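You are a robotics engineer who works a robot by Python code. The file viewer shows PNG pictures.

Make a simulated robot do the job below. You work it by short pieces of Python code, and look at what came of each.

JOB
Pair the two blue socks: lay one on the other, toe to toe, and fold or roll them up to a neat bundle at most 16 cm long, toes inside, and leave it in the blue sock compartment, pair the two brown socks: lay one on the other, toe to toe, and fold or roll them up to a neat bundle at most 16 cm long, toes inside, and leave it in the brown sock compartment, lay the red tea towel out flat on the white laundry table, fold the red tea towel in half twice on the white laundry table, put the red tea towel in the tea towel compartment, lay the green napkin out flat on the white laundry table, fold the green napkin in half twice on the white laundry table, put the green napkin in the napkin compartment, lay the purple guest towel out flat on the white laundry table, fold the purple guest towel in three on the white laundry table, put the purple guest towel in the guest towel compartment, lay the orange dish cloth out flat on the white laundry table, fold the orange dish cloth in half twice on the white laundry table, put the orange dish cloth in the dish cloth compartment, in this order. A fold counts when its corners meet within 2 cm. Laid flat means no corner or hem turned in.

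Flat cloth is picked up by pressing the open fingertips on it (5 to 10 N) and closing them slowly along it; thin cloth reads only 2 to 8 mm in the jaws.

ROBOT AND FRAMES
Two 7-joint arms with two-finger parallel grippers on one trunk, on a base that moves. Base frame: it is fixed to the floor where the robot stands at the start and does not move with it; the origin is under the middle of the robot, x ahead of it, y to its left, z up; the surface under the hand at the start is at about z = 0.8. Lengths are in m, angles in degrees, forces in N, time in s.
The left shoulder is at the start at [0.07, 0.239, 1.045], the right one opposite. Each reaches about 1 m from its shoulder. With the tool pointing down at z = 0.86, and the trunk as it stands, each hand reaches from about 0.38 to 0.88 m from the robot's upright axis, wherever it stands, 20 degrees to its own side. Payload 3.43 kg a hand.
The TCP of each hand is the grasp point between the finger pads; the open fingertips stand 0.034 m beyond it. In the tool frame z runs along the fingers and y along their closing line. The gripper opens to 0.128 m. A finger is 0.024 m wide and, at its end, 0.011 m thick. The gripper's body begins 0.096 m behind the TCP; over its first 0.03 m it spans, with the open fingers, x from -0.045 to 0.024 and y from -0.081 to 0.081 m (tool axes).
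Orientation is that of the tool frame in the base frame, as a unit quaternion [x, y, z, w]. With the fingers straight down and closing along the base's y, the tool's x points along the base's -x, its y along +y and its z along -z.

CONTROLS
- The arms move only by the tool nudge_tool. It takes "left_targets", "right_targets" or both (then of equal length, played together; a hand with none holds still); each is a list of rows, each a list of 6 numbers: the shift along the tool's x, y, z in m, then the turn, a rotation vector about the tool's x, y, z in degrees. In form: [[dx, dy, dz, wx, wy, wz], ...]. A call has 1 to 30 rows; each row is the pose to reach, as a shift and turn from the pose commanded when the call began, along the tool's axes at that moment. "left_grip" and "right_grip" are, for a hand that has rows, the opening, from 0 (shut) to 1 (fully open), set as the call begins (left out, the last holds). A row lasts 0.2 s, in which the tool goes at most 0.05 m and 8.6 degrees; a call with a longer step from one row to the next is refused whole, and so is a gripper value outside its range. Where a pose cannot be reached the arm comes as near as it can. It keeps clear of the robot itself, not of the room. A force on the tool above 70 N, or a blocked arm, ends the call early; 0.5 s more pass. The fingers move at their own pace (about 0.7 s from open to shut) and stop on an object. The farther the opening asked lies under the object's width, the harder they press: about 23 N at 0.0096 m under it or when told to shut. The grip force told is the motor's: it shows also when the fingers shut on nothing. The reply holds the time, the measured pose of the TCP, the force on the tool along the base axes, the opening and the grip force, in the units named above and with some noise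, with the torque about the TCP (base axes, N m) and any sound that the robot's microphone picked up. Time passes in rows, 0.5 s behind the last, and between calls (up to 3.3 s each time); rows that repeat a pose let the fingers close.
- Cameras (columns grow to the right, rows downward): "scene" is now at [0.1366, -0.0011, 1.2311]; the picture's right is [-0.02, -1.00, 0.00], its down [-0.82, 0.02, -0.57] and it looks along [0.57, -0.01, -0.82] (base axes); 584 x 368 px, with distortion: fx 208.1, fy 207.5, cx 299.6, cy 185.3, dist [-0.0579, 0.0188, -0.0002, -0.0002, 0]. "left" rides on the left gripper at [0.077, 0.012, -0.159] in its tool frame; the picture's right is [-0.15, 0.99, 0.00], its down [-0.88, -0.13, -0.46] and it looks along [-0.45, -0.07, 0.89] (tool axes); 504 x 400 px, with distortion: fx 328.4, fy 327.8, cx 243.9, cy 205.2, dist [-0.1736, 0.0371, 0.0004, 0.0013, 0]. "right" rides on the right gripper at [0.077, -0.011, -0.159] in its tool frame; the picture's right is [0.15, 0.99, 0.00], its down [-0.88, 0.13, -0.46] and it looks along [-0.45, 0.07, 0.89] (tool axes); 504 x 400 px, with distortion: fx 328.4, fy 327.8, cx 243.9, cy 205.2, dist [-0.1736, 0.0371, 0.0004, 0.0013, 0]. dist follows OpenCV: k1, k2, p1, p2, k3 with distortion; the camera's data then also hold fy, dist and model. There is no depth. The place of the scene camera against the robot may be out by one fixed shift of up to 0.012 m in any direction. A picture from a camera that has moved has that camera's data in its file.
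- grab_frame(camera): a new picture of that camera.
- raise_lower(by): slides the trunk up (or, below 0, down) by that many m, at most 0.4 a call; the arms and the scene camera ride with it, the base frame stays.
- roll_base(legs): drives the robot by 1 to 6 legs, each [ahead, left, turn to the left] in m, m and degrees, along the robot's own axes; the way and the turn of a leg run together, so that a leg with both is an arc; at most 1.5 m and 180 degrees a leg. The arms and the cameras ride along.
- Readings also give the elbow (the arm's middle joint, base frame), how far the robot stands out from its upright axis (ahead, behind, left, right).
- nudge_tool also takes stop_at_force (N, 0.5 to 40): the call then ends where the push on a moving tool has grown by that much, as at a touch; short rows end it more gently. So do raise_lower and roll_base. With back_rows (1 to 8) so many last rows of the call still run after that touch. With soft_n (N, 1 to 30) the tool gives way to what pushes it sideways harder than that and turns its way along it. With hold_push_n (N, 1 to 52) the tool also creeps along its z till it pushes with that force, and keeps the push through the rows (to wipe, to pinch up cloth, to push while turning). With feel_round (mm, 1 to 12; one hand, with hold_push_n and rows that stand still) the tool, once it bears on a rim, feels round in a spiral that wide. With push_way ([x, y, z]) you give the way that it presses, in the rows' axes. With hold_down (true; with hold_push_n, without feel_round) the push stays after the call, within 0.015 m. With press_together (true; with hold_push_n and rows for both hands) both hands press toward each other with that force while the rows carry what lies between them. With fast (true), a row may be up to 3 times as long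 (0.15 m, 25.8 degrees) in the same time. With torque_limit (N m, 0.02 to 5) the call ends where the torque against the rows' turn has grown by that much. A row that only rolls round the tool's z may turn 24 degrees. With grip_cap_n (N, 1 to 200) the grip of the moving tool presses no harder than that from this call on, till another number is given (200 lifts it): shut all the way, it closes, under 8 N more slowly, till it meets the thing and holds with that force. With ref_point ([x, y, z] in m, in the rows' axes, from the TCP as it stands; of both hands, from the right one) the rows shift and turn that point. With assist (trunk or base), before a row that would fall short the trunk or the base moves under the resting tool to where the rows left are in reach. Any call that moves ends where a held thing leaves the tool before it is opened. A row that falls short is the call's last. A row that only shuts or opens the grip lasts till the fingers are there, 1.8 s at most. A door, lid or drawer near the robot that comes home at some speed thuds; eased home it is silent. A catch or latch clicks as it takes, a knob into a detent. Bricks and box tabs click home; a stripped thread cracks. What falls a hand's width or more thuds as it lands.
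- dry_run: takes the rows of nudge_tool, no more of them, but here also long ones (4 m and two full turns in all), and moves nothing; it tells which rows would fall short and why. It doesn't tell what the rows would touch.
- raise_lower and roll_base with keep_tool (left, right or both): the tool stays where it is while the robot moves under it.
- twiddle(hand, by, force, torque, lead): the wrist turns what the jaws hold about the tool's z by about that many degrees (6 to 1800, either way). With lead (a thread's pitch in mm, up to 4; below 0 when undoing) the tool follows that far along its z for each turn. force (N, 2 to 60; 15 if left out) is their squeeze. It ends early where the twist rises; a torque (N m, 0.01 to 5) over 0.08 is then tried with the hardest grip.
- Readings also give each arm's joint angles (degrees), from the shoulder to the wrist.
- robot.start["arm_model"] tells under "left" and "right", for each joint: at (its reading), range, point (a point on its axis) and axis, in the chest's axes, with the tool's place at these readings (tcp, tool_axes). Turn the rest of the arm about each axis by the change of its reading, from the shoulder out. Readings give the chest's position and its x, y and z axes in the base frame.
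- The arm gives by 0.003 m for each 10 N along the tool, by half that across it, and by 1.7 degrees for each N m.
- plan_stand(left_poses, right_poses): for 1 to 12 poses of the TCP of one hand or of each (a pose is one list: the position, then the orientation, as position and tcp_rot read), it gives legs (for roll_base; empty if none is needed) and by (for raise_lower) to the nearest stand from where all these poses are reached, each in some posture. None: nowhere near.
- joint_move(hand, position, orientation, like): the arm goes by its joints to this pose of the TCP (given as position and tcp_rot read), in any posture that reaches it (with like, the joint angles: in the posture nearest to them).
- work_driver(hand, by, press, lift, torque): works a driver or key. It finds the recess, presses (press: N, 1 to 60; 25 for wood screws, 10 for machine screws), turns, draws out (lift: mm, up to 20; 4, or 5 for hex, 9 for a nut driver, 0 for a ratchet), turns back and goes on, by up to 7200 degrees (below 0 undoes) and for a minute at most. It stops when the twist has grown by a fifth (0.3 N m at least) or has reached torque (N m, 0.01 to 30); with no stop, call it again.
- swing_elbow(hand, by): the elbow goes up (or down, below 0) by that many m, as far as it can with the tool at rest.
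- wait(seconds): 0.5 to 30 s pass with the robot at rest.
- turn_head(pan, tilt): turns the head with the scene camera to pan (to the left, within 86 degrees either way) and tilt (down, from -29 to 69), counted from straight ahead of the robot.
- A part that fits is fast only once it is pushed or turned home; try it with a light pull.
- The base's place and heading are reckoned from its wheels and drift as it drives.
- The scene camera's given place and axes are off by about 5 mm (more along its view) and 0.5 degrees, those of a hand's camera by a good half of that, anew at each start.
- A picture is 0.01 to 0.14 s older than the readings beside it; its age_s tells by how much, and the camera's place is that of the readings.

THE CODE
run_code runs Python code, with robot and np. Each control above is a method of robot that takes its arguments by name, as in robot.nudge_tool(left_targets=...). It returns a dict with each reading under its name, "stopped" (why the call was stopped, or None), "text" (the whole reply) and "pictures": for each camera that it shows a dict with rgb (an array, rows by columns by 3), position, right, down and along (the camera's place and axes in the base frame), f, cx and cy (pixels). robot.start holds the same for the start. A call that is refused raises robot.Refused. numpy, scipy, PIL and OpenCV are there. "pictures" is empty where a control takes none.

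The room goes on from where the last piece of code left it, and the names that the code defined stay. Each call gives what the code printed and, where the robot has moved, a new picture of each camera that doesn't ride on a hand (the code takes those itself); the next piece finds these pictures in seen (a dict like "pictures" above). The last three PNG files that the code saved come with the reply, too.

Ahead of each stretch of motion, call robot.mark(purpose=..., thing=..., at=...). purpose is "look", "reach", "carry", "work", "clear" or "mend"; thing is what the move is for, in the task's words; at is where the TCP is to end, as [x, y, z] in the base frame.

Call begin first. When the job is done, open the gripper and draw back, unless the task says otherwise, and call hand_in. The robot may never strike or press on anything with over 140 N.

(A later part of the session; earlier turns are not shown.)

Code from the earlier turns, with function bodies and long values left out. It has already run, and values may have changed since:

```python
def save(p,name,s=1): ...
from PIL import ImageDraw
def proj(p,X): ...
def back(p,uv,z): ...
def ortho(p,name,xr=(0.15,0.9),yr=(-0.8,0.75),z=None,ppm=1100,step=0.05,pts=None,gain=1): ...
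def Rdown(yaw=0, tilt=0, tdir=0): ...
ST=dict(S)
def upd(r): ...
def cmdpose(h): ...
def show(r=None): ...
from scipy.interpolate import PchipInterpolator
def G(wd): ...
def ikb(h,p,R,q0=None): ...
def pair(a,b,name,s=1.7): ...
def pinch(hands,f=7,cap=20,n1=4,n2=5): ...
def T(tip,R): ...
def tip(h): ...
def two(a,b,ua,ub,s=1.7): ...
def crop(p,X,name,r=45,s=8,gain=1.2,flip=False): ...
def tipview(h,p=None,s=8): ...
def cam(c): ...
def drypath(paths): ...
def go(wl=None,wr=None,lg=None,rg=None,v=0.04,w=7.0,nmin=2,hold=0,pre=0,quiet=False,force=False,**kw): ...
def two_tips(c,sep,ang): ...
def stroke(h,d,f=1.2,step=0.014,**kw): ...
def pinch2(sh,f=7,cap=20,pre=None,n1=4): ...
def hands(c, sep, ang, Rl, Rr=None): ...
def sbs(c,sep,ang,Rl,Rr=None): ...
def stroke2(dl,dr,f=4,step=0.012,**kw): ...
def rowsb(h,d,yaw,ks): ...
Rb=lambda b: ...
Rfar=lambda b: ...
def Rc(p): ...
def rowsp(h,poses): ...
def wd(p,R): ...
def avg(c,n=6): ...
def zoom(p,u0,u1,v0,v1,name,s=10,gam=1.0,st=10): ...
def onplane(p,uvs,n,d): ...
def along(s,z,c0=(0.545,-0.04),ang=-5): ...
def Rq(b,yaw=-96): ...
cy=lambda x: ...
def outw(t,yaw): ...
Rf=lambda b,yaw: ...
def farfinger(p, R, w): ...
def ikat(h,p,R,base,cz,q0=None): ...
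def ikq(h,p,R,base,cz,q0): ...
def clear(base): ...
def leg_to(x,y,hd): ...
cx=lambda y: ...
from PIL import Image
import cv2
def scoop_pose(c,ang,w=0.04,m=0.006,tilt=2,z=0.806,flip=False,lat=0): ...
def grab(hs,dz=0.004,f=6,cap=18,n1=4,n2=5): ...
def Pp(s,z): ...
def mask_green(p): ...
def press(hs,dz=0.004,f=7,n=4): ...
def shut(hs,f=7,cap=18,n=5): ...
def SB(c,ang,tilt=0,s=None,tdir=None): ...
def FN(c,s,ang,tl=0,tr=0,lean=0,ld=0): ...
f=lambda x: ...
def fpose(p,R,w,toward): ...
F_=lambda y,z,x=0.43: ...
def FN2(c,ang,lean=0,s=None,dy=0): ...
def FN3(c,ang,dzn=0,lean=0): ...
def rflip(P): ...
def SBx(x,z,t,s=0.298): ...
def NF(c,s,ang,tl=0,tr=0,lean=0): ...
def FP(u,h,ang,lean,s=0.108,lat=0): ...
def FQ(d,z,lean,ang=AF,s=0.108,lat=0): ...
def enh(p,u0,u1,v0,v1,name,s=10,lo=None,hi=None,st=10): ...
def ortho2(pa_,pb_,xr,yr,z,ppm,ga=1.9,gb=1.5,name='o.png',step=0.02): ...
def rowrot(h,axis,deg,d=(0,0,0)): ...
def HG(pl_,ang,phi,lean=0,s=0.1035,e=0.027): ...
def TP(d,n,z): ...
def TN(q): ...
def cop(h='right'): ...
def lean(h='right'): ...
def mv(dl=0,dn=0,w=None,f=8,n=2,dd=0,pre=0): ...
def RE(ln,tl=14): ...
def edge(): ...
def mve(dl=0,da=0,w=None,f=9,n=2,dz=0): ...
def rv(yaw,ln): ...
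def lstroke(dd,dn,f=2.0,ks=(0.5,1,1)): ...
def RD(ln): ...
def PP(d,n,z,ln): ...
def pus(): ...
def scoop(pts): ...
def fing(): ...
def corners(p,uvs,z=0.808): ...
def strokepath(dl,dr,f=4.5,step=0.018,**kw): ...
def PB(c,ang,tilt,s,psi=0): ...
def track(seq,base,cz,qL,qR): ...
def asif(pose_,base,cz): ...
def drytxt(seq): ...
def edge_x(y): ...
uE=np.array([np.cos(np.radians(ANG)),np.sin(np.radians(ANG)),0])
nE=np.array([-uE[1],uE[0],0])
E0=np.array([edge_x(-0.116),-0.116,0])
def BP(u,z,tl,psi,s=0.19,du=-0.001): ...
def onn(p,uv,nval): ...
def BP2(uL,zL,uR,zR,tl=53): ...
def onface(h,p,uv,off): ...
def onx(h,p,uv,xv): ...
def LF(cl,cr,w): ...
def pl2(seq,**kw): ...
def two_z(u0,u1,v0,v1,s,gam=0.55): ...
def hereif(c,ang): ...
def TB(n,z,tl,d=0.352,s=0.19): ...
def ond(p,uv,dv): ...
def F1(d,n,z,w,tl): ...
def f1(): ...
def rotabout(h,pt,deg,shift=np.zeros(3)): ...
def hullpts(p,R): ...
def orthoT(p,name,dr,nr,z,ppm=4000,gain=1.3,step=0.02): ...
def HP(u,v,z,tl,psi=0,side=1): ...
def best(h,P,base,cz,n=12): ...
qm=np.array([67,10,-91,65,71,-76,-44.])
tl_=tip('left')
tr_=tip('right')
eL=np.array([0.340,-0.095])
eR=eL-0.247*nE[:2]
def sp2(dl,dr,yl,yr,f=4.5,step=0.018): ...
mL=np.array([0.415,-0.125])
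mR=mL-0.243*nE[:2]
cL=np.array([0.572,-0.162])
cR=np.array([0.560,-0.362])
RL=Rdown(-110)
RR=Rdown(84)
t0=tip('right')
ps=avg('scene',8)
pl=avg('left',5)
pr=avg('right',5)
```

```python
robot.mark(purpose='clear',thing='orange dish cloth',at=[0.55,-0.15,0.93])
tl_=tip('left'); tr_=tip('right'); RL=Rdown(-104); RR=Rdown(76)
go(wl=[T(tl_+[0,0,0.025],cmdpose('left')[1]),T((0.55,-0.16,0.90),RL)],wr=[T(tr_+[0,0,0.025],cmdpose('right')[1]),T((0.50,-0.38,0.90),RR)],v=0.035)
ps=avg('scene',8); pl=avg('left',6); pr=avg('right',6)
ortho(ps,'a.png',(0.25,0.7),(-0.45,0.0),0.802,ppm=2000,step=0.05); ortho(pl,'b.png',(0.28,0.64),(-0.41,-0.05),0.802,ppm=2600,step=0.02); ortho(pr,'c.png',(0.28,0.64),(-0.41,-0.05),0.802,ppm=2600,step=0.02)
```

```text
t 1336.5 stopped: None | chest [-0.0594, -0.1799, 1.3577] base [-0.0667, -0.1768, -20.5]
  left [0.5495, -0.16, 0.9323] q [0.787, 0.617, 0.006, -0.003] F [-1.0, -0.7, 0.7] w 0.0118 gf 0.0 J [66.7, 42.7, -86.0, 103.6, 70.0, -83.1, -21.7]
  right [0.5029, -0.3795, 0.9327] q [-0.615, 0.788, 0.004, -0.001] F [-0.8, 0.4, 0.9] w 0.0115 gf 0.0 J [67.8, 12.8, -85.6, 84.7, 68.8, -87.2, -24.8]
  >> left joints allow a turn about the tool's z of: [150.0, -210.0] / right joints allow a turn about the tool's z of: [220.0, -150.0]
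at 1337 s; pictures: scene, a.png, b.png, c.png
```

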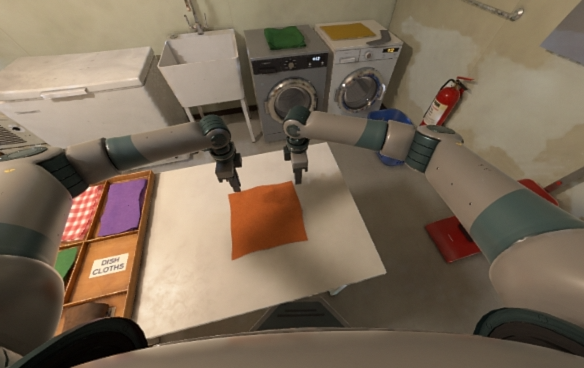

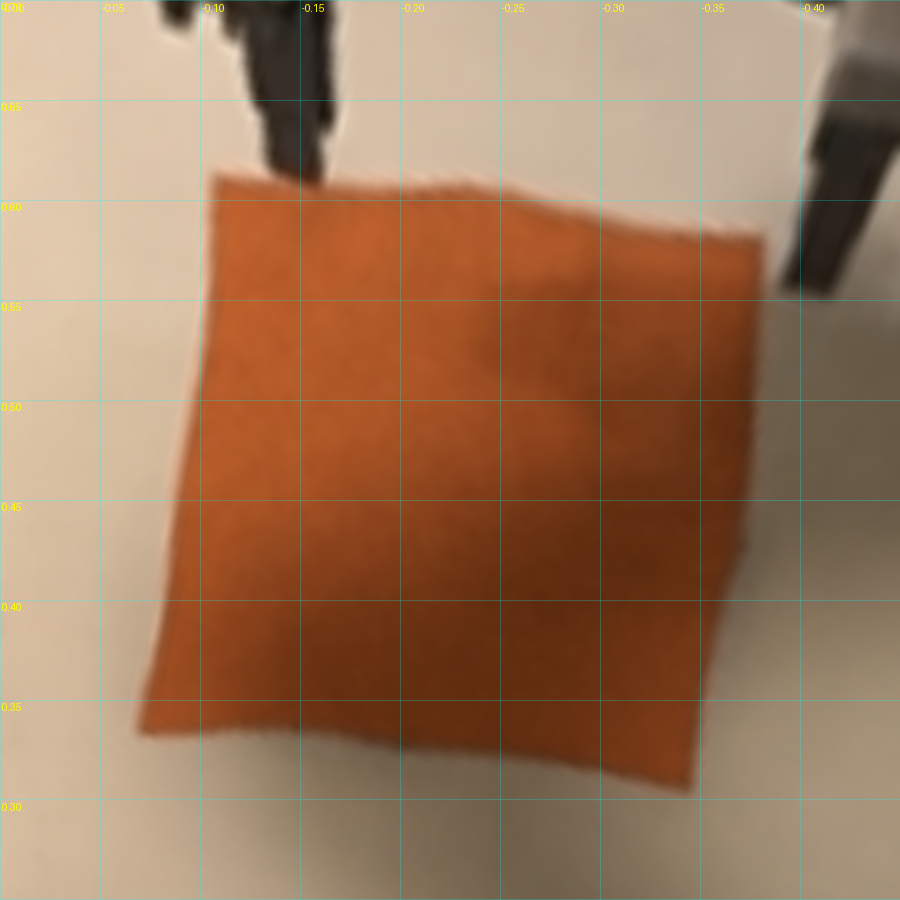

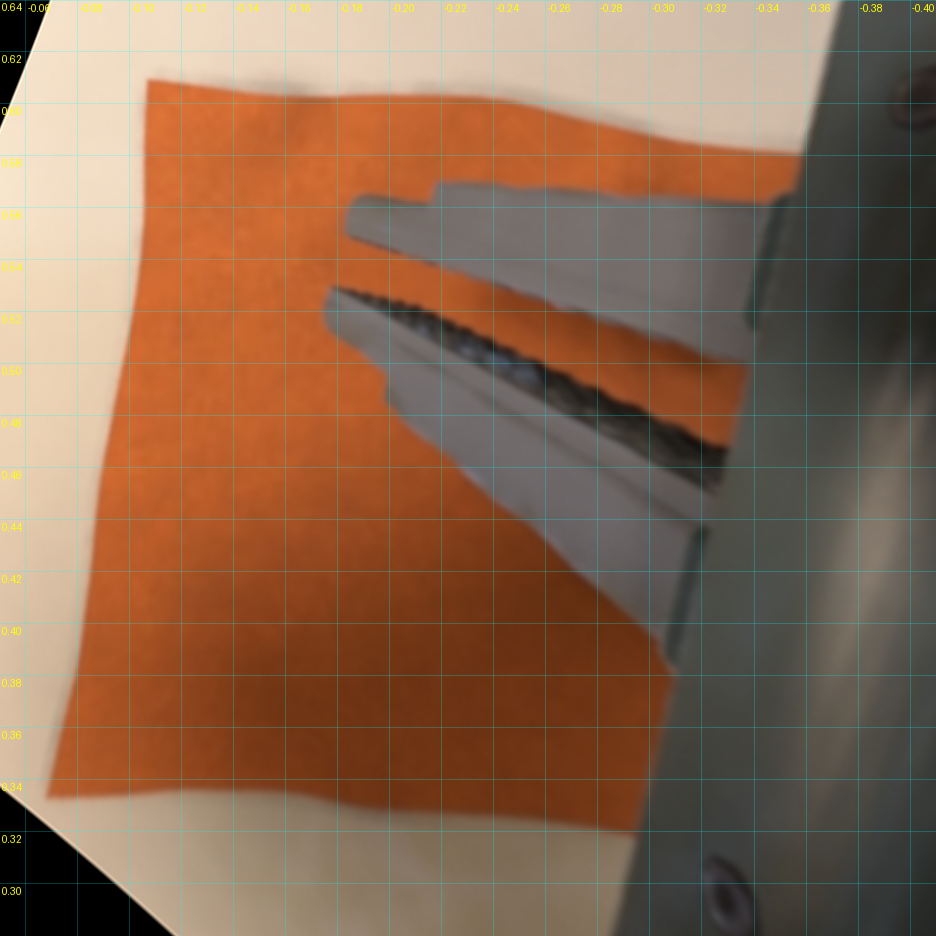

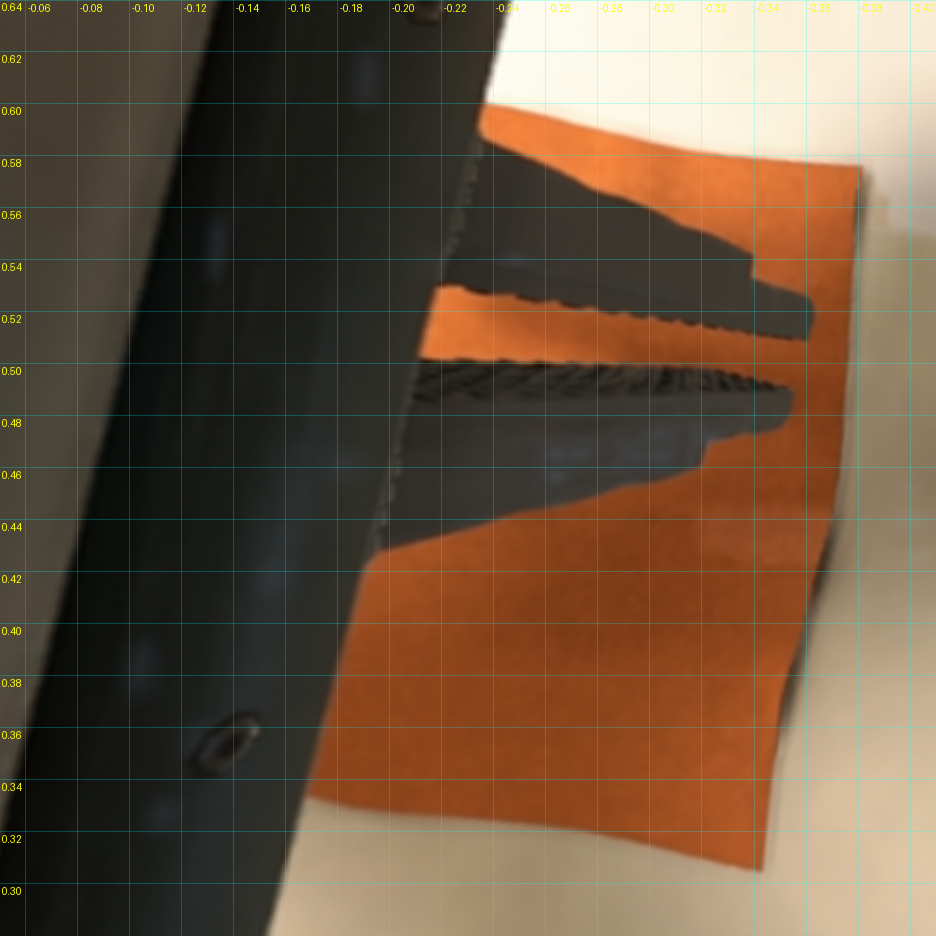

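```python
SBk=(-0.327,-0.146,-5.7)
def UV(q): d=np.array(q[:2])-E0[:2]; return (round(d@uE[:2],4),round(d@nE[:2],4))+((round(q[2],4),) if len(q)>2 else ())
print([UV(q) for q in [(0.333,-0.069),(0.305,-0.343),(0.576,-0.381),(0.609,-0.107)]],UV(SBk[:2]))
for tl in (53,60,65):
  for s in (0.216,0.108):
    print(tl,s,ikat('left',*HP(-0.012,-0.078+s/2,0.80,tl,0,1),SBk,1.355,[44,29,-112,121,-20,-92,14]),ikat('right',*HP(-0.012,-0.078-s/2,0.80,tl,0,-1),SBk,1.355,[44,29,-112,121,-20,-92,14]))
for u,tl in ((0.225,0),(0.15,-25),(0.17,-25),(0.15,-35)):
  for s in (0.216,0.108):
    print(u,tl,s,ikat('left',*HP(u,-0.078+s/2,0.81,tl,0,1),SBk,1.355,qm),ikat('right',*HP(u,-0.078-s/2,0.81,tl,0,-1),SBk,1.355,qm))
```

```text
[(np.float64(0.179), np.float64(0.0651)), (np.float64(0.1784), np.float64(-0.2103)), (np.float64(0.4518), np.float64(-0.2212)), (np.float64(0.4574), np.float64(0.0547))] (np.float64(-0.4701), np.float64(-0.0771))
53 0.216 ([40, 30, -111, 119, -22, -95, 18], np.float64(0.0), 19.7) ([40, 30, -111, 119, -22, -95, 18], np.float64(0.0), 19.8)
53 0.108 ([39, 22, -110, 116, -20, -99, 16], np.float64(0.0), 16.5) ([40, 23, -110, 116, -20, -98, 16], np.float64(0.0), 16.6)
60 0.216 ([38, 29, -114, 116, -31, -97, 20], np.float64(0.0001), 17.9) ([38, 29, -114, 116, -31, -97, 20], np.float64(0.0001), 18.1)
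60 0.108 ([37, 21, -112, 113, -29, -100, 18], np.float64(0.0002), 15.1) ([37, 22, -112, 113, -29, -100, 18], np.float64(0.0002), 15.2)
65 0.216 ([37, 28, -115, 113, -37, -98, 22], np.float64(0.0), 16.7) ([37, 28, -115, 113, -37, -98, 22], np.float64(0.0), 16.8)
65 0.108 ([36, 21, -114, 110, -35, -101, 20], np.float64(0.0004), 14.1) ([36, 21, -114, 110, -35, -101, 20], np.float64(0.0004), 14.2)
0.225 0 0.216 ([66, 15, -89, 60, 72, -74, -43], np.float64(0.0003), 38.3) ([66, 16, -89, 60, 72, -74, -43], np.float64(0.0003), 38.5)
0.225 0 0.108 ([66, 9, -89, 55, 72, -74, -41], np.float64(0.0001), 32.0) ([66, 9, -89, 56, 72, -74, -41], np.float64(0.0001), 32.3)
0.15 -25 0.216 ([65, 7, -88, 40, 89, -91, -57], np.float64(0.0), 23.8) ([65, 8, -88, 40, 89, -91, -57], np.float64(0.0), 23.8)
0.15 -25 0.108 ([65, 0, -88, 32, 88, -91, -58], np.float64(0.0001), 22.9) ([65, 0, -88, 33, 88, -91, -57], np.float64(0.0001), 23.3)
0.17 -25 0.216 ([66, 2, -88, 27, 89, -92, -65], np.float64(0.0005), 23.4) ([66, 2, -88, 28, 89, -92, -65], np.float64(0.0004), 23.4)
0.17 -25 0.108 ([66, -10, -88, 10, 88, -91, -70], np.float64(0.0026), 7.9) ([66, -9, -88, 10, 88, -91, -71], np.float64(0.0021), 7.9)
0.15 -35 0.216 ([65, -8, -89, 5, 92, -99, -77], np.float64(0.0187), 2.9) ([65, -8, -89, 4, 91, -99, -78], np.float64(0.0182), 2.5)
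0.15 -35 0.108 ([65, -11, -88, 5, 91, -98, -73], np.float64(0.0276), 3.0) ([65, -11, -88, 5, 91, -98, -74], np.float64(0.0271), 3.0)
at 1337 s; pictures: none, as the robot has not moved
```

```python
def H2(u,v,z,tl,s,psi=0,du=0,dz=0):
    return HP(u+du,v+s/2,z+dz,tl,psi,1),HP(u-du,v-s/2,z-dz,tl,-psi,-1)
for ub in (-0.47,-0.44,-0.41):
    bq=E0[:2]+uE[:2]*ub+nE[:2]*(-0.075); bs=(bq[0],bq[1],-5.7)
    for s in (0.216,0.108):
        seq=[H2(0.15,-0.075,0.87,0,s),H2(0.03,-0.075,0.86,20,s),H2(-0.04,-0.075,0.84,50,s),H2(-0.04,-0.075,0.79,60,s),H2(-0.012,-0.075,0.79,60,s),H2(-0.005,-0.075,0.93,15,s),H2(0.1,-0.075,0.89,-10,s),H2(0.15,-0.075,0.81,-25,s)]
        print(ub,s,drytxt([(asif(a,bs,1.355),asif(b_,bs,1.355)) for a,b_ in seq])[:600])
```

```text
-0.47 0.216 every row is in reach
-0.47 0.108 every row is in reach
-0.44 0.216 every row is in reach
-0.44 0.108 every row is in reach
-0.41 0.216 every row is in reach
-0.41 0.108 every row is in reach
at 1337 s; pictures: scene
```

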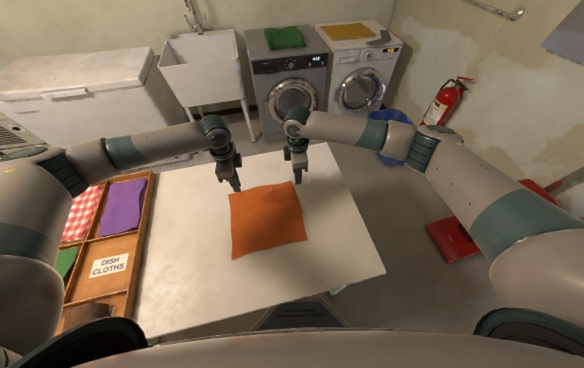

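```python
for ub in (-0.41,-0.39,-0.37,-0.34):
    bq=E0[:2]+uE[:2]*ub+nE[:2]*(-0.075); bs=(bq[0],bq[1],-5.7)
    for s in (0.216,0.108):
        seq=[H2(0.15,-0.075,0.87,0,s),H2(0.03,-0.075,0.86,20,s),H2(-0.04,-0.075,0.84,50,s),H2(-0.045,-0.075,0.79,60,s),H2(-0.012,-0.075,0.79,60,s),H2(0.03,-0.075,0.89,30,s),H2(0.11,-0.075,0.915,0,s),H2(0.19,-0.075,0.87,-15,s),H2(0.225,-0.075,0.81,-25,s),H2(0.265,-0.075,0.82,-15,s)]
        print(ub,s,drytxt([(asif(a,bs,1.355),asif(b_,bs,1.355)) for a,b_ in seq])[:400])
        q=qm.copy(); o=[]
        for a,b_ in seq:
            q,e,m=ikq('left',*a,bs,1.355,q); o.append((round(m),round(e,3)))
        print('   ',o)
```

```text
-0.41 0.216 every row is in reach
    [(33, np.float64(0.0)), (14, np.float64(0.0)), (2, np.float64(0.0)), (4, np.float64(0.0)), (7, np.float64(0.0)), (8, np.float64(0.0)), (31, np.float64(0.0)), (30, np.float64(0.0)), (25, np.float64(0.0)), (30, np.float64(0.0))]
-0.41 0.108 every row is in reach
    [(32, np.float64(0.0)), (18, np.float64(0.0)), (0, np.float64(0.0)), (2, np.float64(0.0)), (6, np.float64(0.0)), (10, np.float64(0.0)), (21, np.float64(0.0)), (22, np.float64(0.0)), (16, np.float64(0.0)), (23, np.float64(0.0))]
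-0.39 0.216 every row is in reach
    [(33, np.float64(0.0)), (12, np.float64(0.0)), (0, np.float64(0.0)), (1, np.float64(0.0)), (5, np.float64(0.0)), (5, np.float64(0.0)), (29, np.float64(0.0)), (29, np.float64(0.0)), (25, np.float64(0.0)), (32, np.float64(0.0))]
-0.39 0.108 every row is in reach
    [(32, np.float64(0.0)), (15, np.float64(0.0)), (0, np.float64(0.0)), (4, np.float64(0.0)), (7, np.float64(0.0)), (5, np.float64(0.0)), (13, np.float64(0.0)), (16, np.float64(0.0)), (19, np.float64(0.0)), (24, np.float64(0.0))]
-0.37 0.216 every row is in reach
    [(32, np.float64(0.0)), (9, np.float64(0.0)), (0, np.float64(0.0)), (3, np.float64(0.0)), (6, np.float64(0.0)), (3, np.float64(0.0)), (21, np.float64(0.0)), (22, np.float64(0.0)), (21, np.float64(0.0)), (27, np.float64(0.0))]
-0.37 0.108 every row is in reach
    [(31, np.float64(0.0)), (13, np.float64(0.0)), (0, np.float64(0.0)), (5, np.float64(0.0)), (7, np.float64(0.0)), (2, np.float64(0.0)), (7, np.float64(0.0)), (11, np.float64(0.0)), (15, np.float64(0.0)), (20, np.float64(0.0))]
-0.34 0.216 left hand would fall short: row 6 (row 6: joint 4 at its end (1 is at the shoulder); short by 0.007 m and 2.0 degrees; another posture of the arm reaches the last pose; with assist the robot looks for a place from which the rows are in reach)
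right hand would fall short: row 6 (row 6: joint 4 at its end (1 is at the shoulder); short by 0.006 m and 1.0 degrees; another posture of the arm reaches th
    [(31, np.float64(0.0)), (6, np.float64(0.0)), (0, np.float64(0.0)), (4, np.float64(0.0)), (7, np.float64(0.0)), (0, np.float64(0.0)), (13, np.float64(0.0)), (16, np.float64(0.0)), (17, np.float64(0.0)), (22, np.float64(0.0))]
-0.34 0.108 left hand would fall short: row 7, 8, 9, 10 (row 7: the arm would meet the robot's body; short by 0.074 m and 22.0 degrees; the last pose is in reach with the trunk moved by 0.1 m; with assist the robot looks for a place from which the rows are in reach)
right hand would fall short: row 7, 8, 9, 10 (row 7: the arm would meet the robot's body; short by 0.072 m and 22.0 degrees; another posture of t
    [(30, np.float64(0.0)), (10, np.float64(0.0)), (1, np.float64(0.0)), (6, np.float64(0.0)), (9, np.float64(0.0)), (0, np.float64(0.0)), (14, np.float64(0.0)), (18, np.float64(0.0)), (19, np.float64(0.0)), (24, np.float64(0.0))]
at 1337 s; pictures: scene
```

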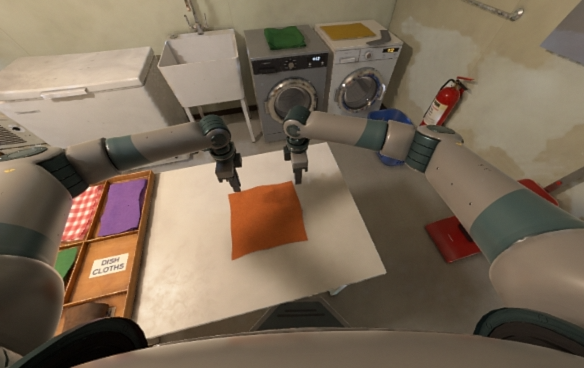

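```python
bq=E0[:2]+uE[:2]*(-0.40)+nE[:2]*(-0.075); SBk=(bq[0],bq[1],-5.7)
robot.mark(purpose='reach',thing='orange dish cloth',at=list(H2(0.224,-0.073,0.803,0,0.216)[0][0]))
r=upd(robot.roll_base(legs=[leg_to(*SBk)])); show(r)
ps=avg('scene',8); pl=avg('left',6); pr=avg('right',6)
def orthoE(p,name,ur,vr,z,ppm=2500,gain=1.15,step=0.02,pts=()):
    uu=np.arange(ur[1],ur[0],-1/ppm); vv=np.arange(vr[1],vr[0],-1/ppm); U,V=np.meshgrid(uu,vv,indexing='ij')
    X=E0+U[...,None]*uE+V[...,None]*nE; X[...,2]=z; uv=proj(p,X.reshape(-1,3)).reshape(U.shape+(2,)).astype(np.float32)
    a=cv2.remap(np.asarray(p['rgb'],np.float32),uv[...,0],uv[...,1],cv2.INTER_CUBIC); im=Image.fromarray(np.clip(a*gain,0,255).astype(np.uint8)); d_=ImageDraw.Draw(im,'RGBA')
    for x in np.arange(np.ceil(ur[0]/step)*step,ur[1],step): y=(ur[1]-x)*ppm; d_.line([(0,y),(im.width,y)],fill=(0,255,255,60)); d_.text((2,y+1),'%.2f'%x,fill=(0,0,255,255))
    for x in np.arange(np.ceil(vr[0]/step)*step,vr[1],step): y=(vr[1]-x)*ppm; d_.line([(y,0),(y,im.height)],fill=(0,255,255,60)); d_.text((y+2,2),'%.2f'%x,fill=(0,0,255,255))
    for u,v in pts: x=(vr[1]-v)*ppm; y=(ur[1]-u)*ppm; d_.ellipse([x-4,y-4,x+4,y+4],outline=(255,0,255,255))
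    if name: im.save(name)
    return im
orthoE(ps,'a.png',(-0.05,0.5),(-0.3,0.15),0.801,ppm=1800); save(pl,'b.png',2); save(pr,'c.png',2); print(UV(tip('left')),UV(tip('right')))
```

```text
t 1338.8 stopped: None | chest [-0.2529, -0.1499, 1.3563] base [-0.2581, -0.1518, -5.4]
  left [0.3314, 0.0294, 0.931] q [0.698, 0.716, 0.004, -0.004] F [0.1, -0.3, 0.7] w 0.0118 gf 0.0 J [66.6, 42.7, -85.9, 103.5, 70.0, -83.0, -21.8]
  right [0.342, -0.1969, 0.9322] q [0.715, -0.7, -0.004, 0.003] F [1.0, 0.2, 0.7] w 0.0115 gf 0.0 J [67.8, 12.7, -85.6, 84.5, 68.9, -87.3, -25.0]
(np.float64(0.1676), np.float64(0.1632), np.float64(0.897)) (np.float64(0.2003), np.float64(-0.0613), np.float64(0.8982))
at 1339 s; pictures: scene, a.png, b.png, c.png
```

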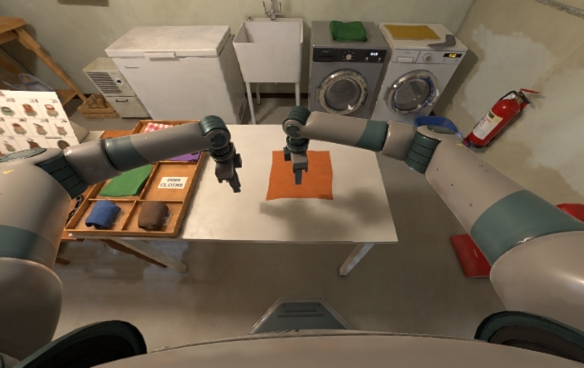

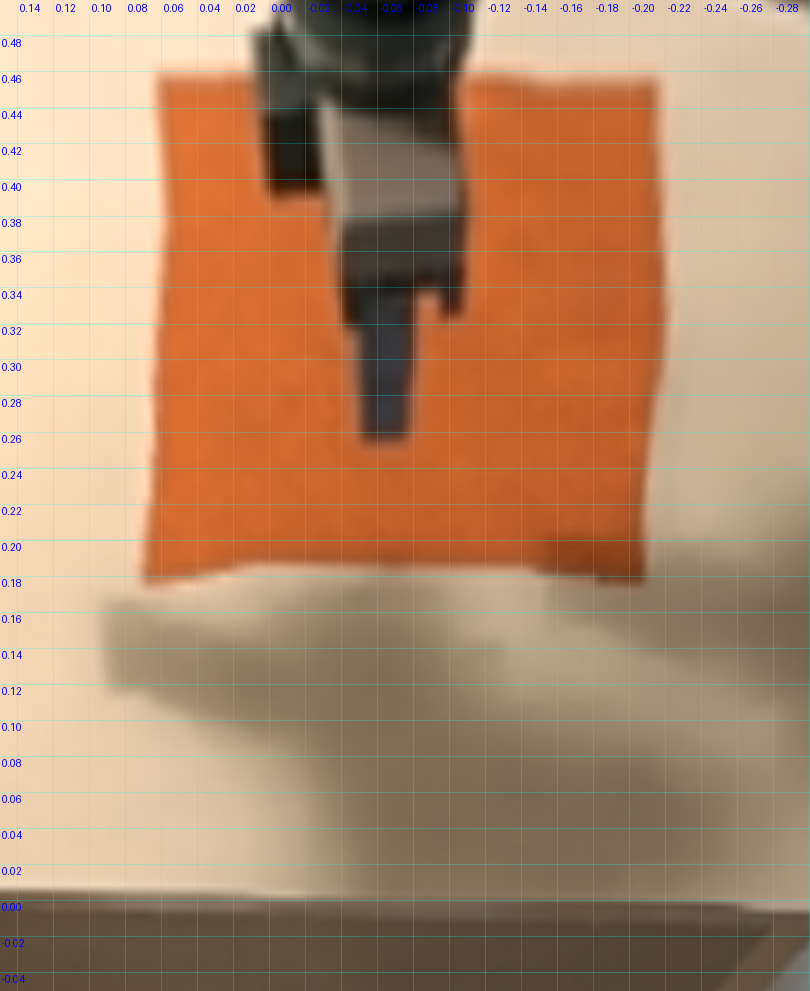

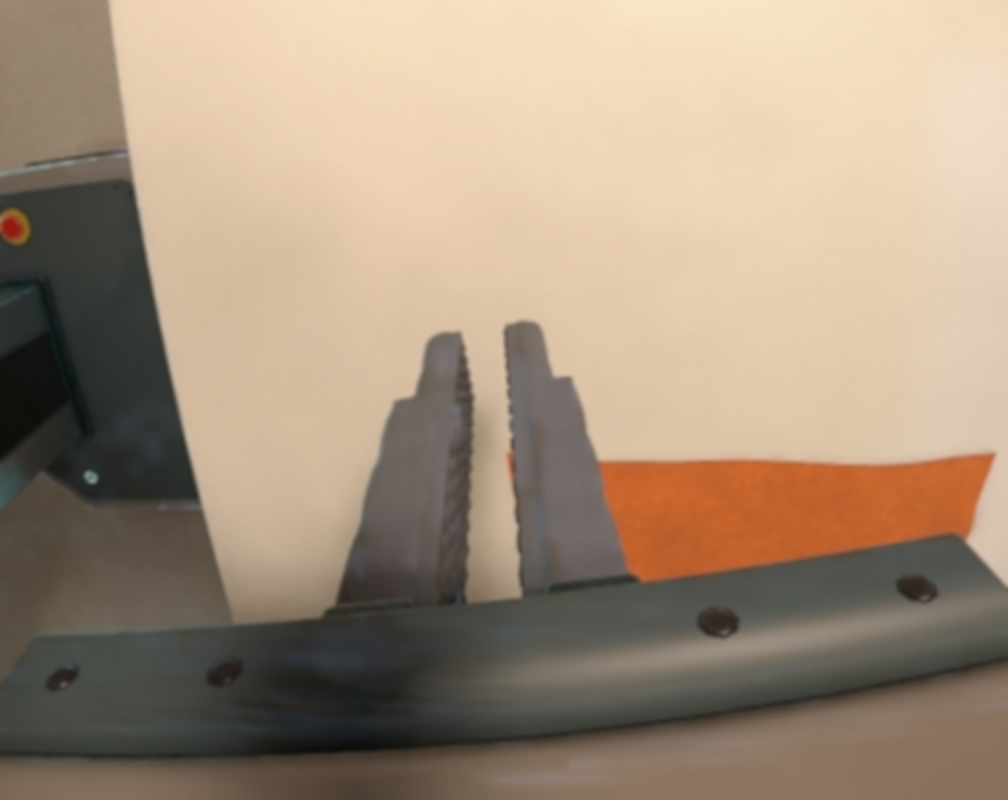

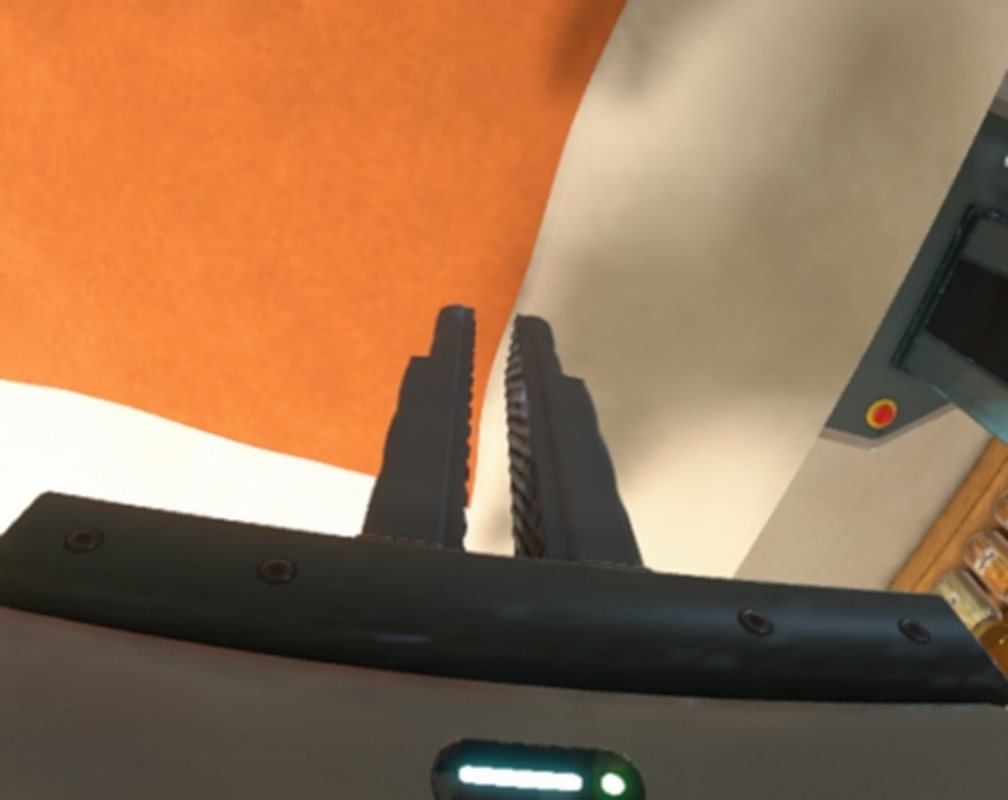

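```python
def edgepts(p,rows,u0,u1):
    a=np.asarray(p['rgb'],float).mean(2); out=[]
    for v in rows:
        g=np.abs(np.gradient(cv2.GaussianBlur(a,(0,0),0.8)[v]))[u0(v):u1(v)]; k=np.argmax(g)
        if 0<k<len(g)-1: k=k+0.5*(g[k-1]-g[k+1])/(g[k-1]-2*g[k]+g[k+1])
        out.append((u0(v)+k,v))
    return out
eL_=edgepts(pl,range(10,300,20),lambda v:int(50+v*0.2-14),lambda v:int(50+v*0.2+14))
eR_=edgepts(pr,range(50,280,20),lambda v:int(503-(v-35)*0.54-14),lambda v:min(503,int(503-(v-35)*0.54+14)))
print([UV(q)[:2] for q in back(pl,eL_,0.80)]); print([UV(q)[:2] for q in back(pr,eR_,0.80)])
print('NL',UV(back(pl,[(254.5,226.5)],0.802)[0]),'FL',UV(back(pl,[(497,226.5)],0.802)[0]),'NL(r)',UV(back(pr,[(234.5,254.5)],0.802)[0]))
```

```text
[(np.float64(0.0098), np.float64(0.2858)), (np.float64(0.0096), np.float64(0.2691)), (np.float64(0.0092), np.float64(0.2521)), (np.float64(0.0088), np.float64(0.2348)), (np.float64(0.0083), np.float64(0.217)), (np.float64(0.0081), np.float64(0.1987)), (np.float64(0.0077), np.float64(0.1799)), (np.float64(0.0075), np.float64(0.1603)), (np.float64(0.0073), np.float64(0.1398)), (np.float64(0.0069), np.float64(0.1184)), (np.float64(0.0066), np.float64(0.0958)), (np.float64(0.0063), np.float64(0.0719)), (np.float64(0.006), np.float64(0.0464)), (np.float64(0.0058), np.float64(0.019)), (np.float64(0.0053), np.float64(-0.0106))]
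[(np.float64(0.0008), np.float64(-0.2062)), (np.float64(0.0013), np.float64(-0.1865)), (np.float64(0.0018), np.float64(-0.1663)), (np.float64(0.0023), np.float64(-0.1457)), (np.float64(0.0028), np.float64(-0.1245)), (np.float64(0.0035), np.float64(-0.1026)), (np.float64(0.004), np.float64(-0.08)), (np.float64(0.0046), np.float64(-0.0564)), (np.float64(0.0054), np.float64(-0.0316)), (np.float64(0.0059), np.float64(-0.0055)), (np.float64(0.0069), np.float64(0.0224)), (np.float64(0.0076), np.float64(0.0522))]
NL (np.float64(0.1763), np.float64(0.0743), np.float64(0.802)) FL (np.float64(0.4527), np.float64(0.066), np.float64(0.802)) NL(r) (np.float64(0.1753), np.float64(0.0698), np.float64(0.802))
at 1339 s; pictures: none, as the robot has not moved
```

```python
E0=E0+uE*0.0042+nE*(-0.066); ANG=-6.85
uE=np.array([np.cos(np.radians(ANG)),np.sin(np.radians(ANG)),0]); nE=np.array([-uE[1],uE[0],0])
def UV(q): d=np.array(q[:2])-E0[:2]; return (round(float(d@uE[:2]),4),round(float(d@nE[:2]),4))+((round(float(q[2]),4),) if len(q)>2 else ())
def XE(u,v,z): return E0+uE*u+nE*v+[0,0,z]
print(UV(back(pl,[(254.5,226.5)],0.802)[0]),UV(ST['robot x, y, heading'][:2]))
a,b_=H2(0.222,0.002,0.84,0,0.216)
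go(wl=[a],wr=[b_],lg=G(0.003),rg=G(0.003),v=0.04)
pl=avg('left',6); pr=avg('right',6)
orthoE(pl,'a.png',(0.13,0.33),(-0.02,0.2),0.802,ppm=4000); orthoE(pr,'b.png',(0.13,0.33),(-0.2,0.02),0.802,ppm=4000)
```

```text
(0.1693, 0.1438, 0.802) (-0.4049, -0.0181)
t 1341.0 stopped: None | chest [-0.2536, -0.1513, 1.3574] base [-0.2581, -0.1518, -5.4]
  left [0.3771, -0.1, 0.877] q [0.748, 0.664, 0.002, 0.001] F [0.4, -0.5, 0.8] w 0.0024 gf 0.0 J [64.7, 23.6, -87.1, 83.1, 67.4, -79.9, -30.7]
  right [0.3539, -0.3154, 0.8743] q [-0.665, 0.747, 0.002, -0.001] F [-0.2, -0.7, 0.4] w 0.0034 gf 0.1 J [63.0, 23.5, -84.9, 83.4, 66.0, -81.4, -28.1]
  >> left joints allow a turn about the tool's z of: [140.0, -250.0] / right joints allow a turn about the tool's z of: [250.0, -150.0]
at 1341 s; pictures: scene, a.png, b.png
```

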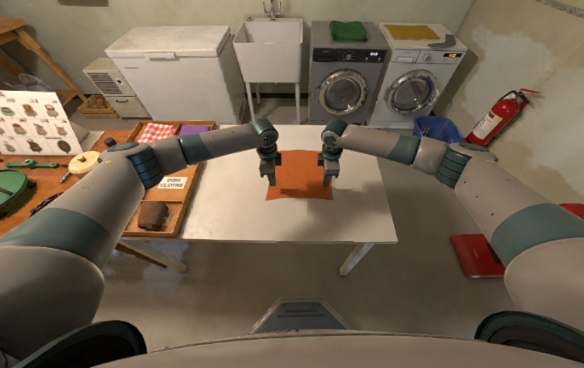

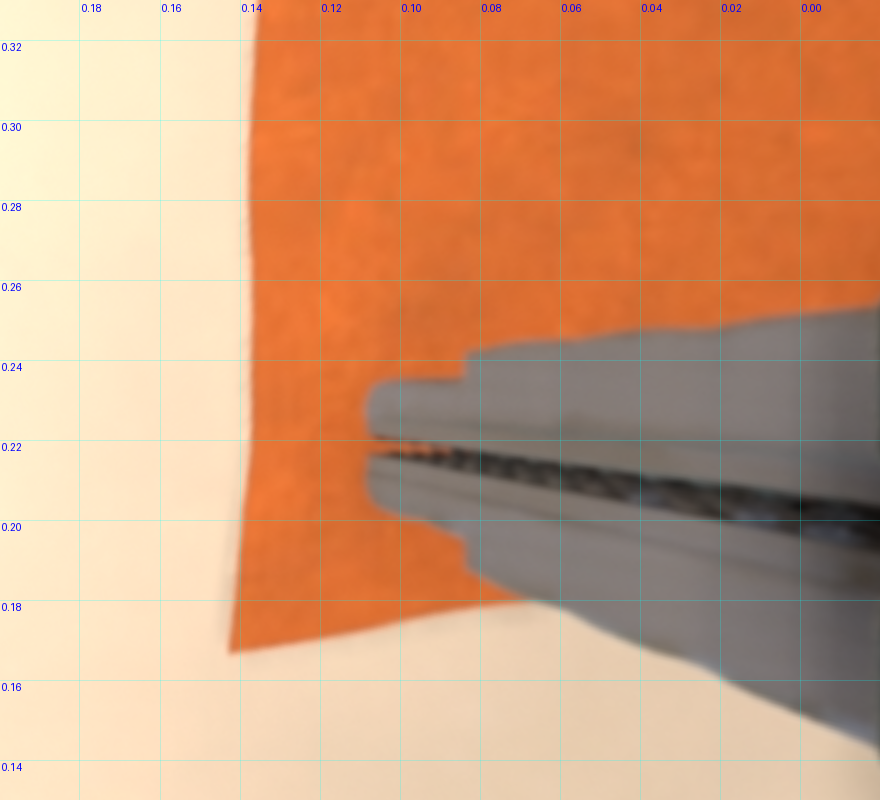

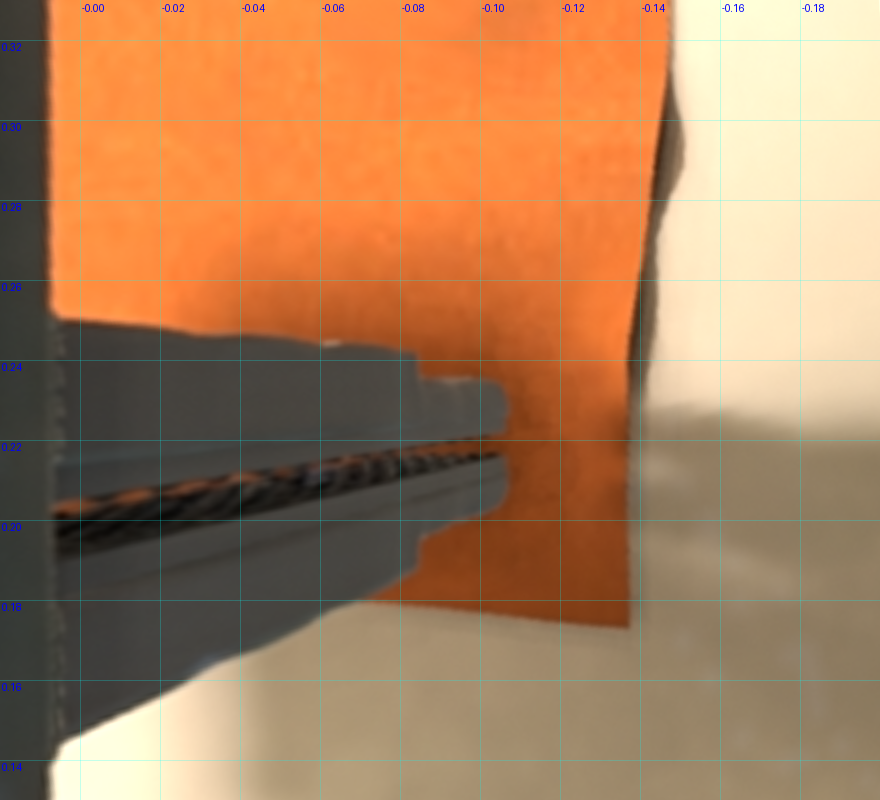

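```python
a,b_=H2(0.2218,0.003,0.807,0,0.216,du=-0.0018)
go(wl=[a],wr=[b_],v=0.02)
robot.mark(purpose='work',thing='orange dish cloth',at=list(H2(0.0165,0.0,0.802,0,0.216)[0][0]))
press(['left','right'],dz=0.003,f=4.0,n=3)
tl_=tip('left'); tr_=tip('right'); print(UV(tl_),UV(tr_))
dL=(-uE*0.2035-nE*0.002)[:2]; dR=(-uE*0.207-nE*0.004)[:2]
sp2([dL*0.5,dL],[dR*0.5,dR],[0,0],[0,0],f=3.5,step=0.018)
print(UV(tip('left')),UV(tip('right')))
ps=avg('scene',8); pl=avg('left',6); pr=avg('right',6)
orthoE(ps,'a.png',(-0.08,0.3),(-0.2,0.2),0.801,ppm=2200); save(pl,'b.png',2); save(pr,'c.png',2)
```

```text
t 1342.2 stopped: None | chest [-0.2536, -0.1514, 1.3577] base [-0.258, -0.1518, -5.4]
  left [0.3778, -0.0981, 0.8413] q [0.747, 0.664, -0.003, -0.004] F [0.0, 0.2, -0.5] w 0.0024 gf 0.1 J [62.8, 22.3, -88.9, 78.6, 66.9, -76.4, -32.7]
  right [0.3548, -0.3115, 0.8402] q [-0.662, 0.749, -0.002, 0.002] F [0.4, 0.1, 0.1] w 0.0034 gf 0.0 J [61.4, 22.2, -86.7, 79.9, 64.5, -77.8, -28.4]
  >> left joints allow a turn about the tool's z of: [140.0, -250.0] / right joints allow a turn about the tool's z of: [250.0, -140.0]
left [ 0.3779 -0.0989  0.8357] F [-0.6  0.   5.2] mean [-0.08  0.29  2.57] tq [0.04 0.03 0.02] centre of pressure -0.0018 0.0077 zaxis [-0.0085  0.0005 -1.    ]
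right [ 0.3547 -0.3127  0.8359] F [-0.1 -0.3  3.7] mean [-0.21  0.01  1.81] tq [-0.04  0.03 -0.01] centre of pressure -0.0072 -0.0081 zaxis [ 0.0056 -0.0003 -1.    ]
(0.22, 0.1102, 0.8017) (0.223, -0.1048, 0.8019)
t 1346.0 stopped: None | chest [-0.2539, -0.1512, 1.3565] base [-0.2581, -0.1518, -5.4]
  left [0.1756, -0.0765, 0.8359] q [0.748, 0.663, -0.001, -0.001] F [2.3, 0.2, 5.4] w 0.0024 gf 0.4 J [53.5, 32.7, -92.8, 115.1, 52.4, -83.5, -6.1]
  right [0.1496, -0.2911, 0.8357] q [-0.663, 0.749, -0.003, 0.004] F [1.7, 0.2, 5.0] w 0.0035 gf 0.1 J [51.3, 31.4, -91.0, 115.9, 50.3, -85.8, -1.8]
  >> left joints allow a turn about the tool's z of: [190.0, -220.0] / right joints allow a turn about the tool's z of: [210.0, -200.0]
(0.0167, 0.1084, 0.8019) (0.0169, -0.1077, 0.8017)
at 1346 s; pictures: scene, a.png, b.png, c.png
```

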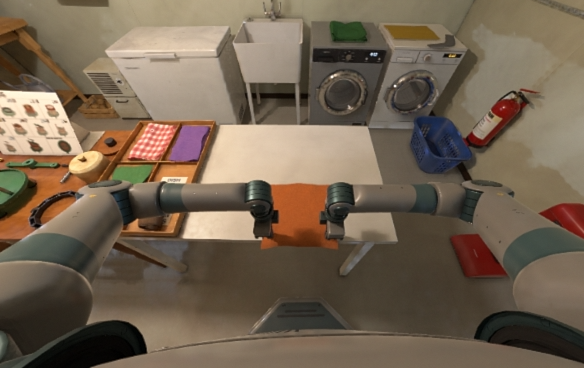

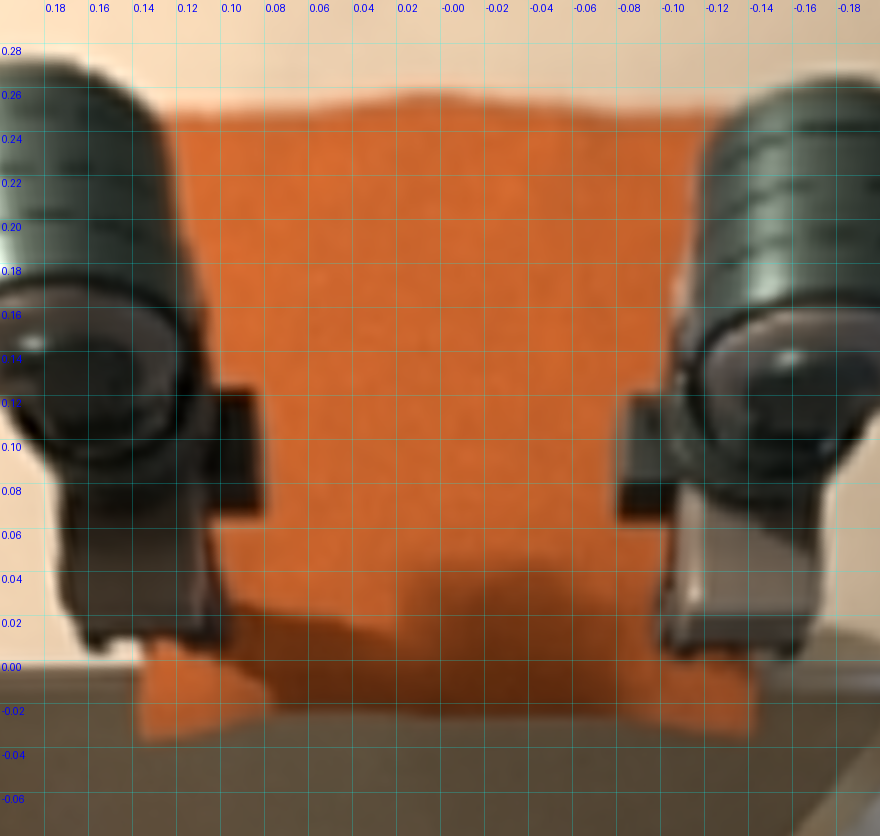

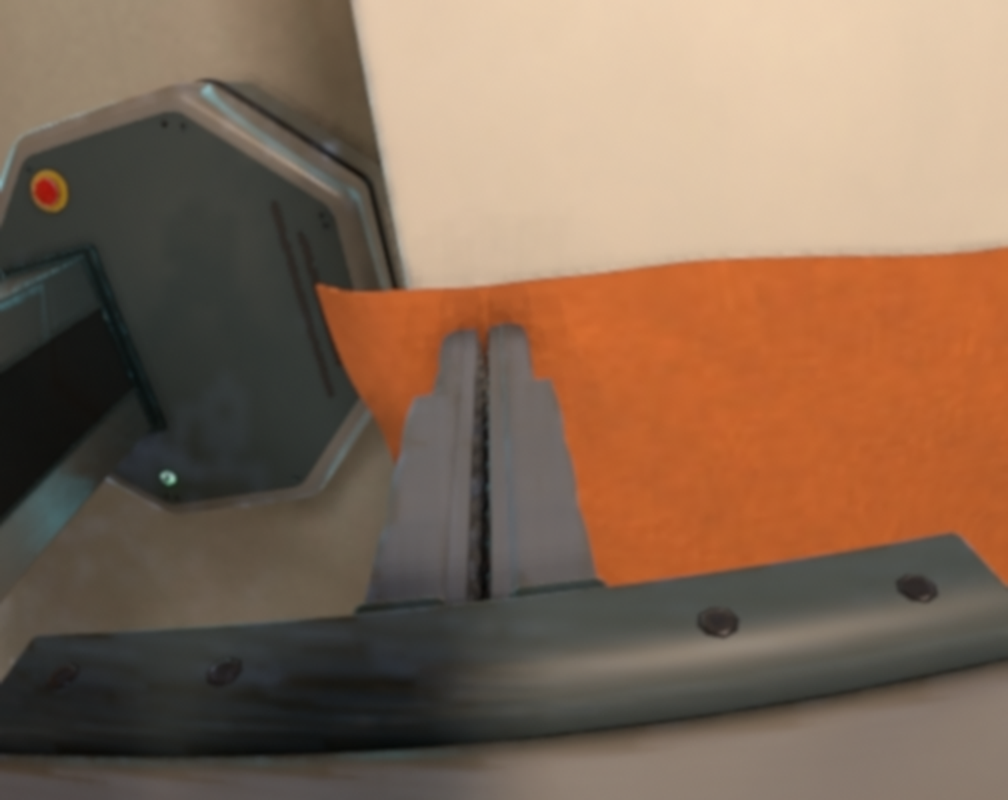

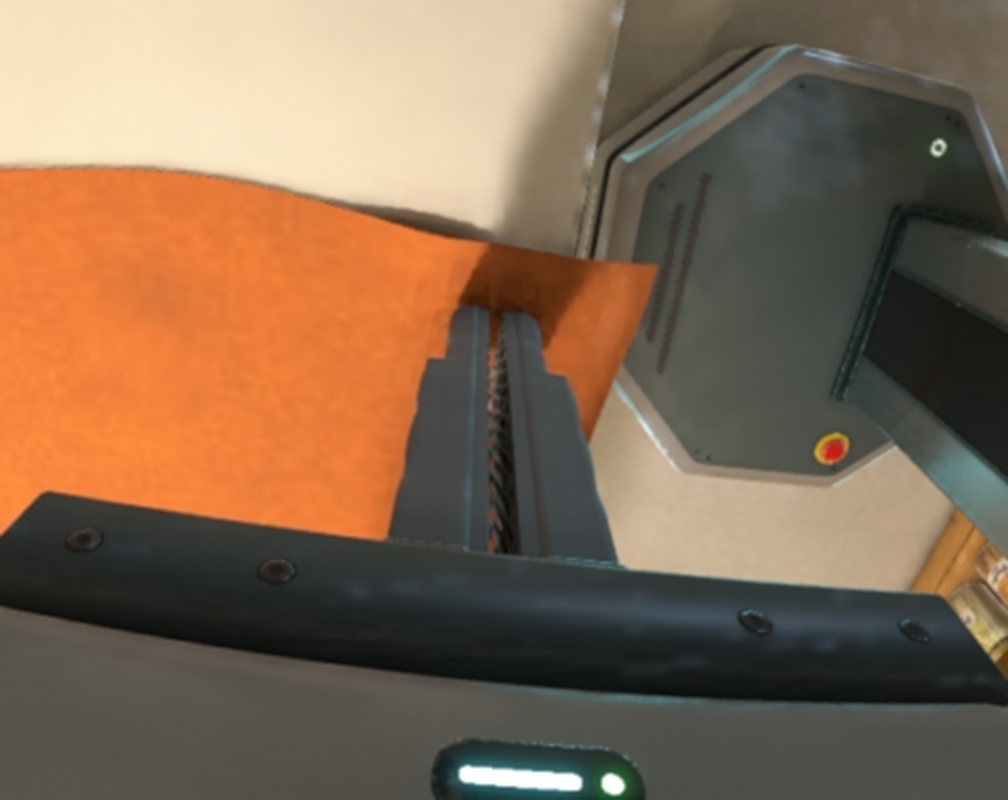

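```python
pl0,pr0=pl,pr
robot.mark(purpose='reach',thing='orange dish cloth',at=list(H2(-0.005,0,0.812,60,0.216)[0][0]))
seq=[H2(0.015,0,0.825,3,0.216),H2(-0.01,0,0.85,22,0.216),H2(-0.042,0,0.84,48,0.216),H2(-0.045,0,0.807,60,0.216)]
go(wl=[s[0] for s in seq[:1]],wr=[s[1] for s in seq[:1]],v=0.02,quiet=True)
go(wl=[s[0] for s in seq[1:]],wr=[s[1] for s in seq[1:]],lg=G(0.05),rg=G(0.05),v=0.03,w=7)
print(UV(tip('left')),UV(tip('right')))
ps=avg('scene',8); pl=avg('left',6); pr=avg('right',6)
orthoE(ps,'a.png',(-0.08,0.3),(-0.2,0.2),0.801,ppm=2200); save(pl,'b.png',2); save(pr,'c.png',2)
```

```text
t 1349.9 stopped: None | chest [-0.2559, -0.1506, 1.3577] base [-0.2581, -0.1518, -5.4]
  left [0.0839, -0.0667, 0.8237] q [0.648, 0.573, 0.333, 0.376] F [-0.9, 0.5, -0.1] w 0.0502 gf 0.1 J [28.4, 30.6, -115.8, 121.9, -44.0, -103.0, 15.7]
  right [0.0579, -0.2812, 0.8235] q [-0.573, 0.648, -0.376, 0.333] F [0.2, -0.5, 0.9] w 0.0503 gf 0.0 J [28.4, 26.4, -116.7, 120.5, -41.9, -108.9, 17.4]
  >> left joints allow a turn about the tool's z of: [200.0, -240.0] / right joints allow a turn about the tool's z of: [220.0, -190.0]
(-0.0459, 0.1071, 0.8068) (-0.0461, -0.109, 0.8066)
at 1350 s; pictures: scene, a.png, b.png, c.png
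```

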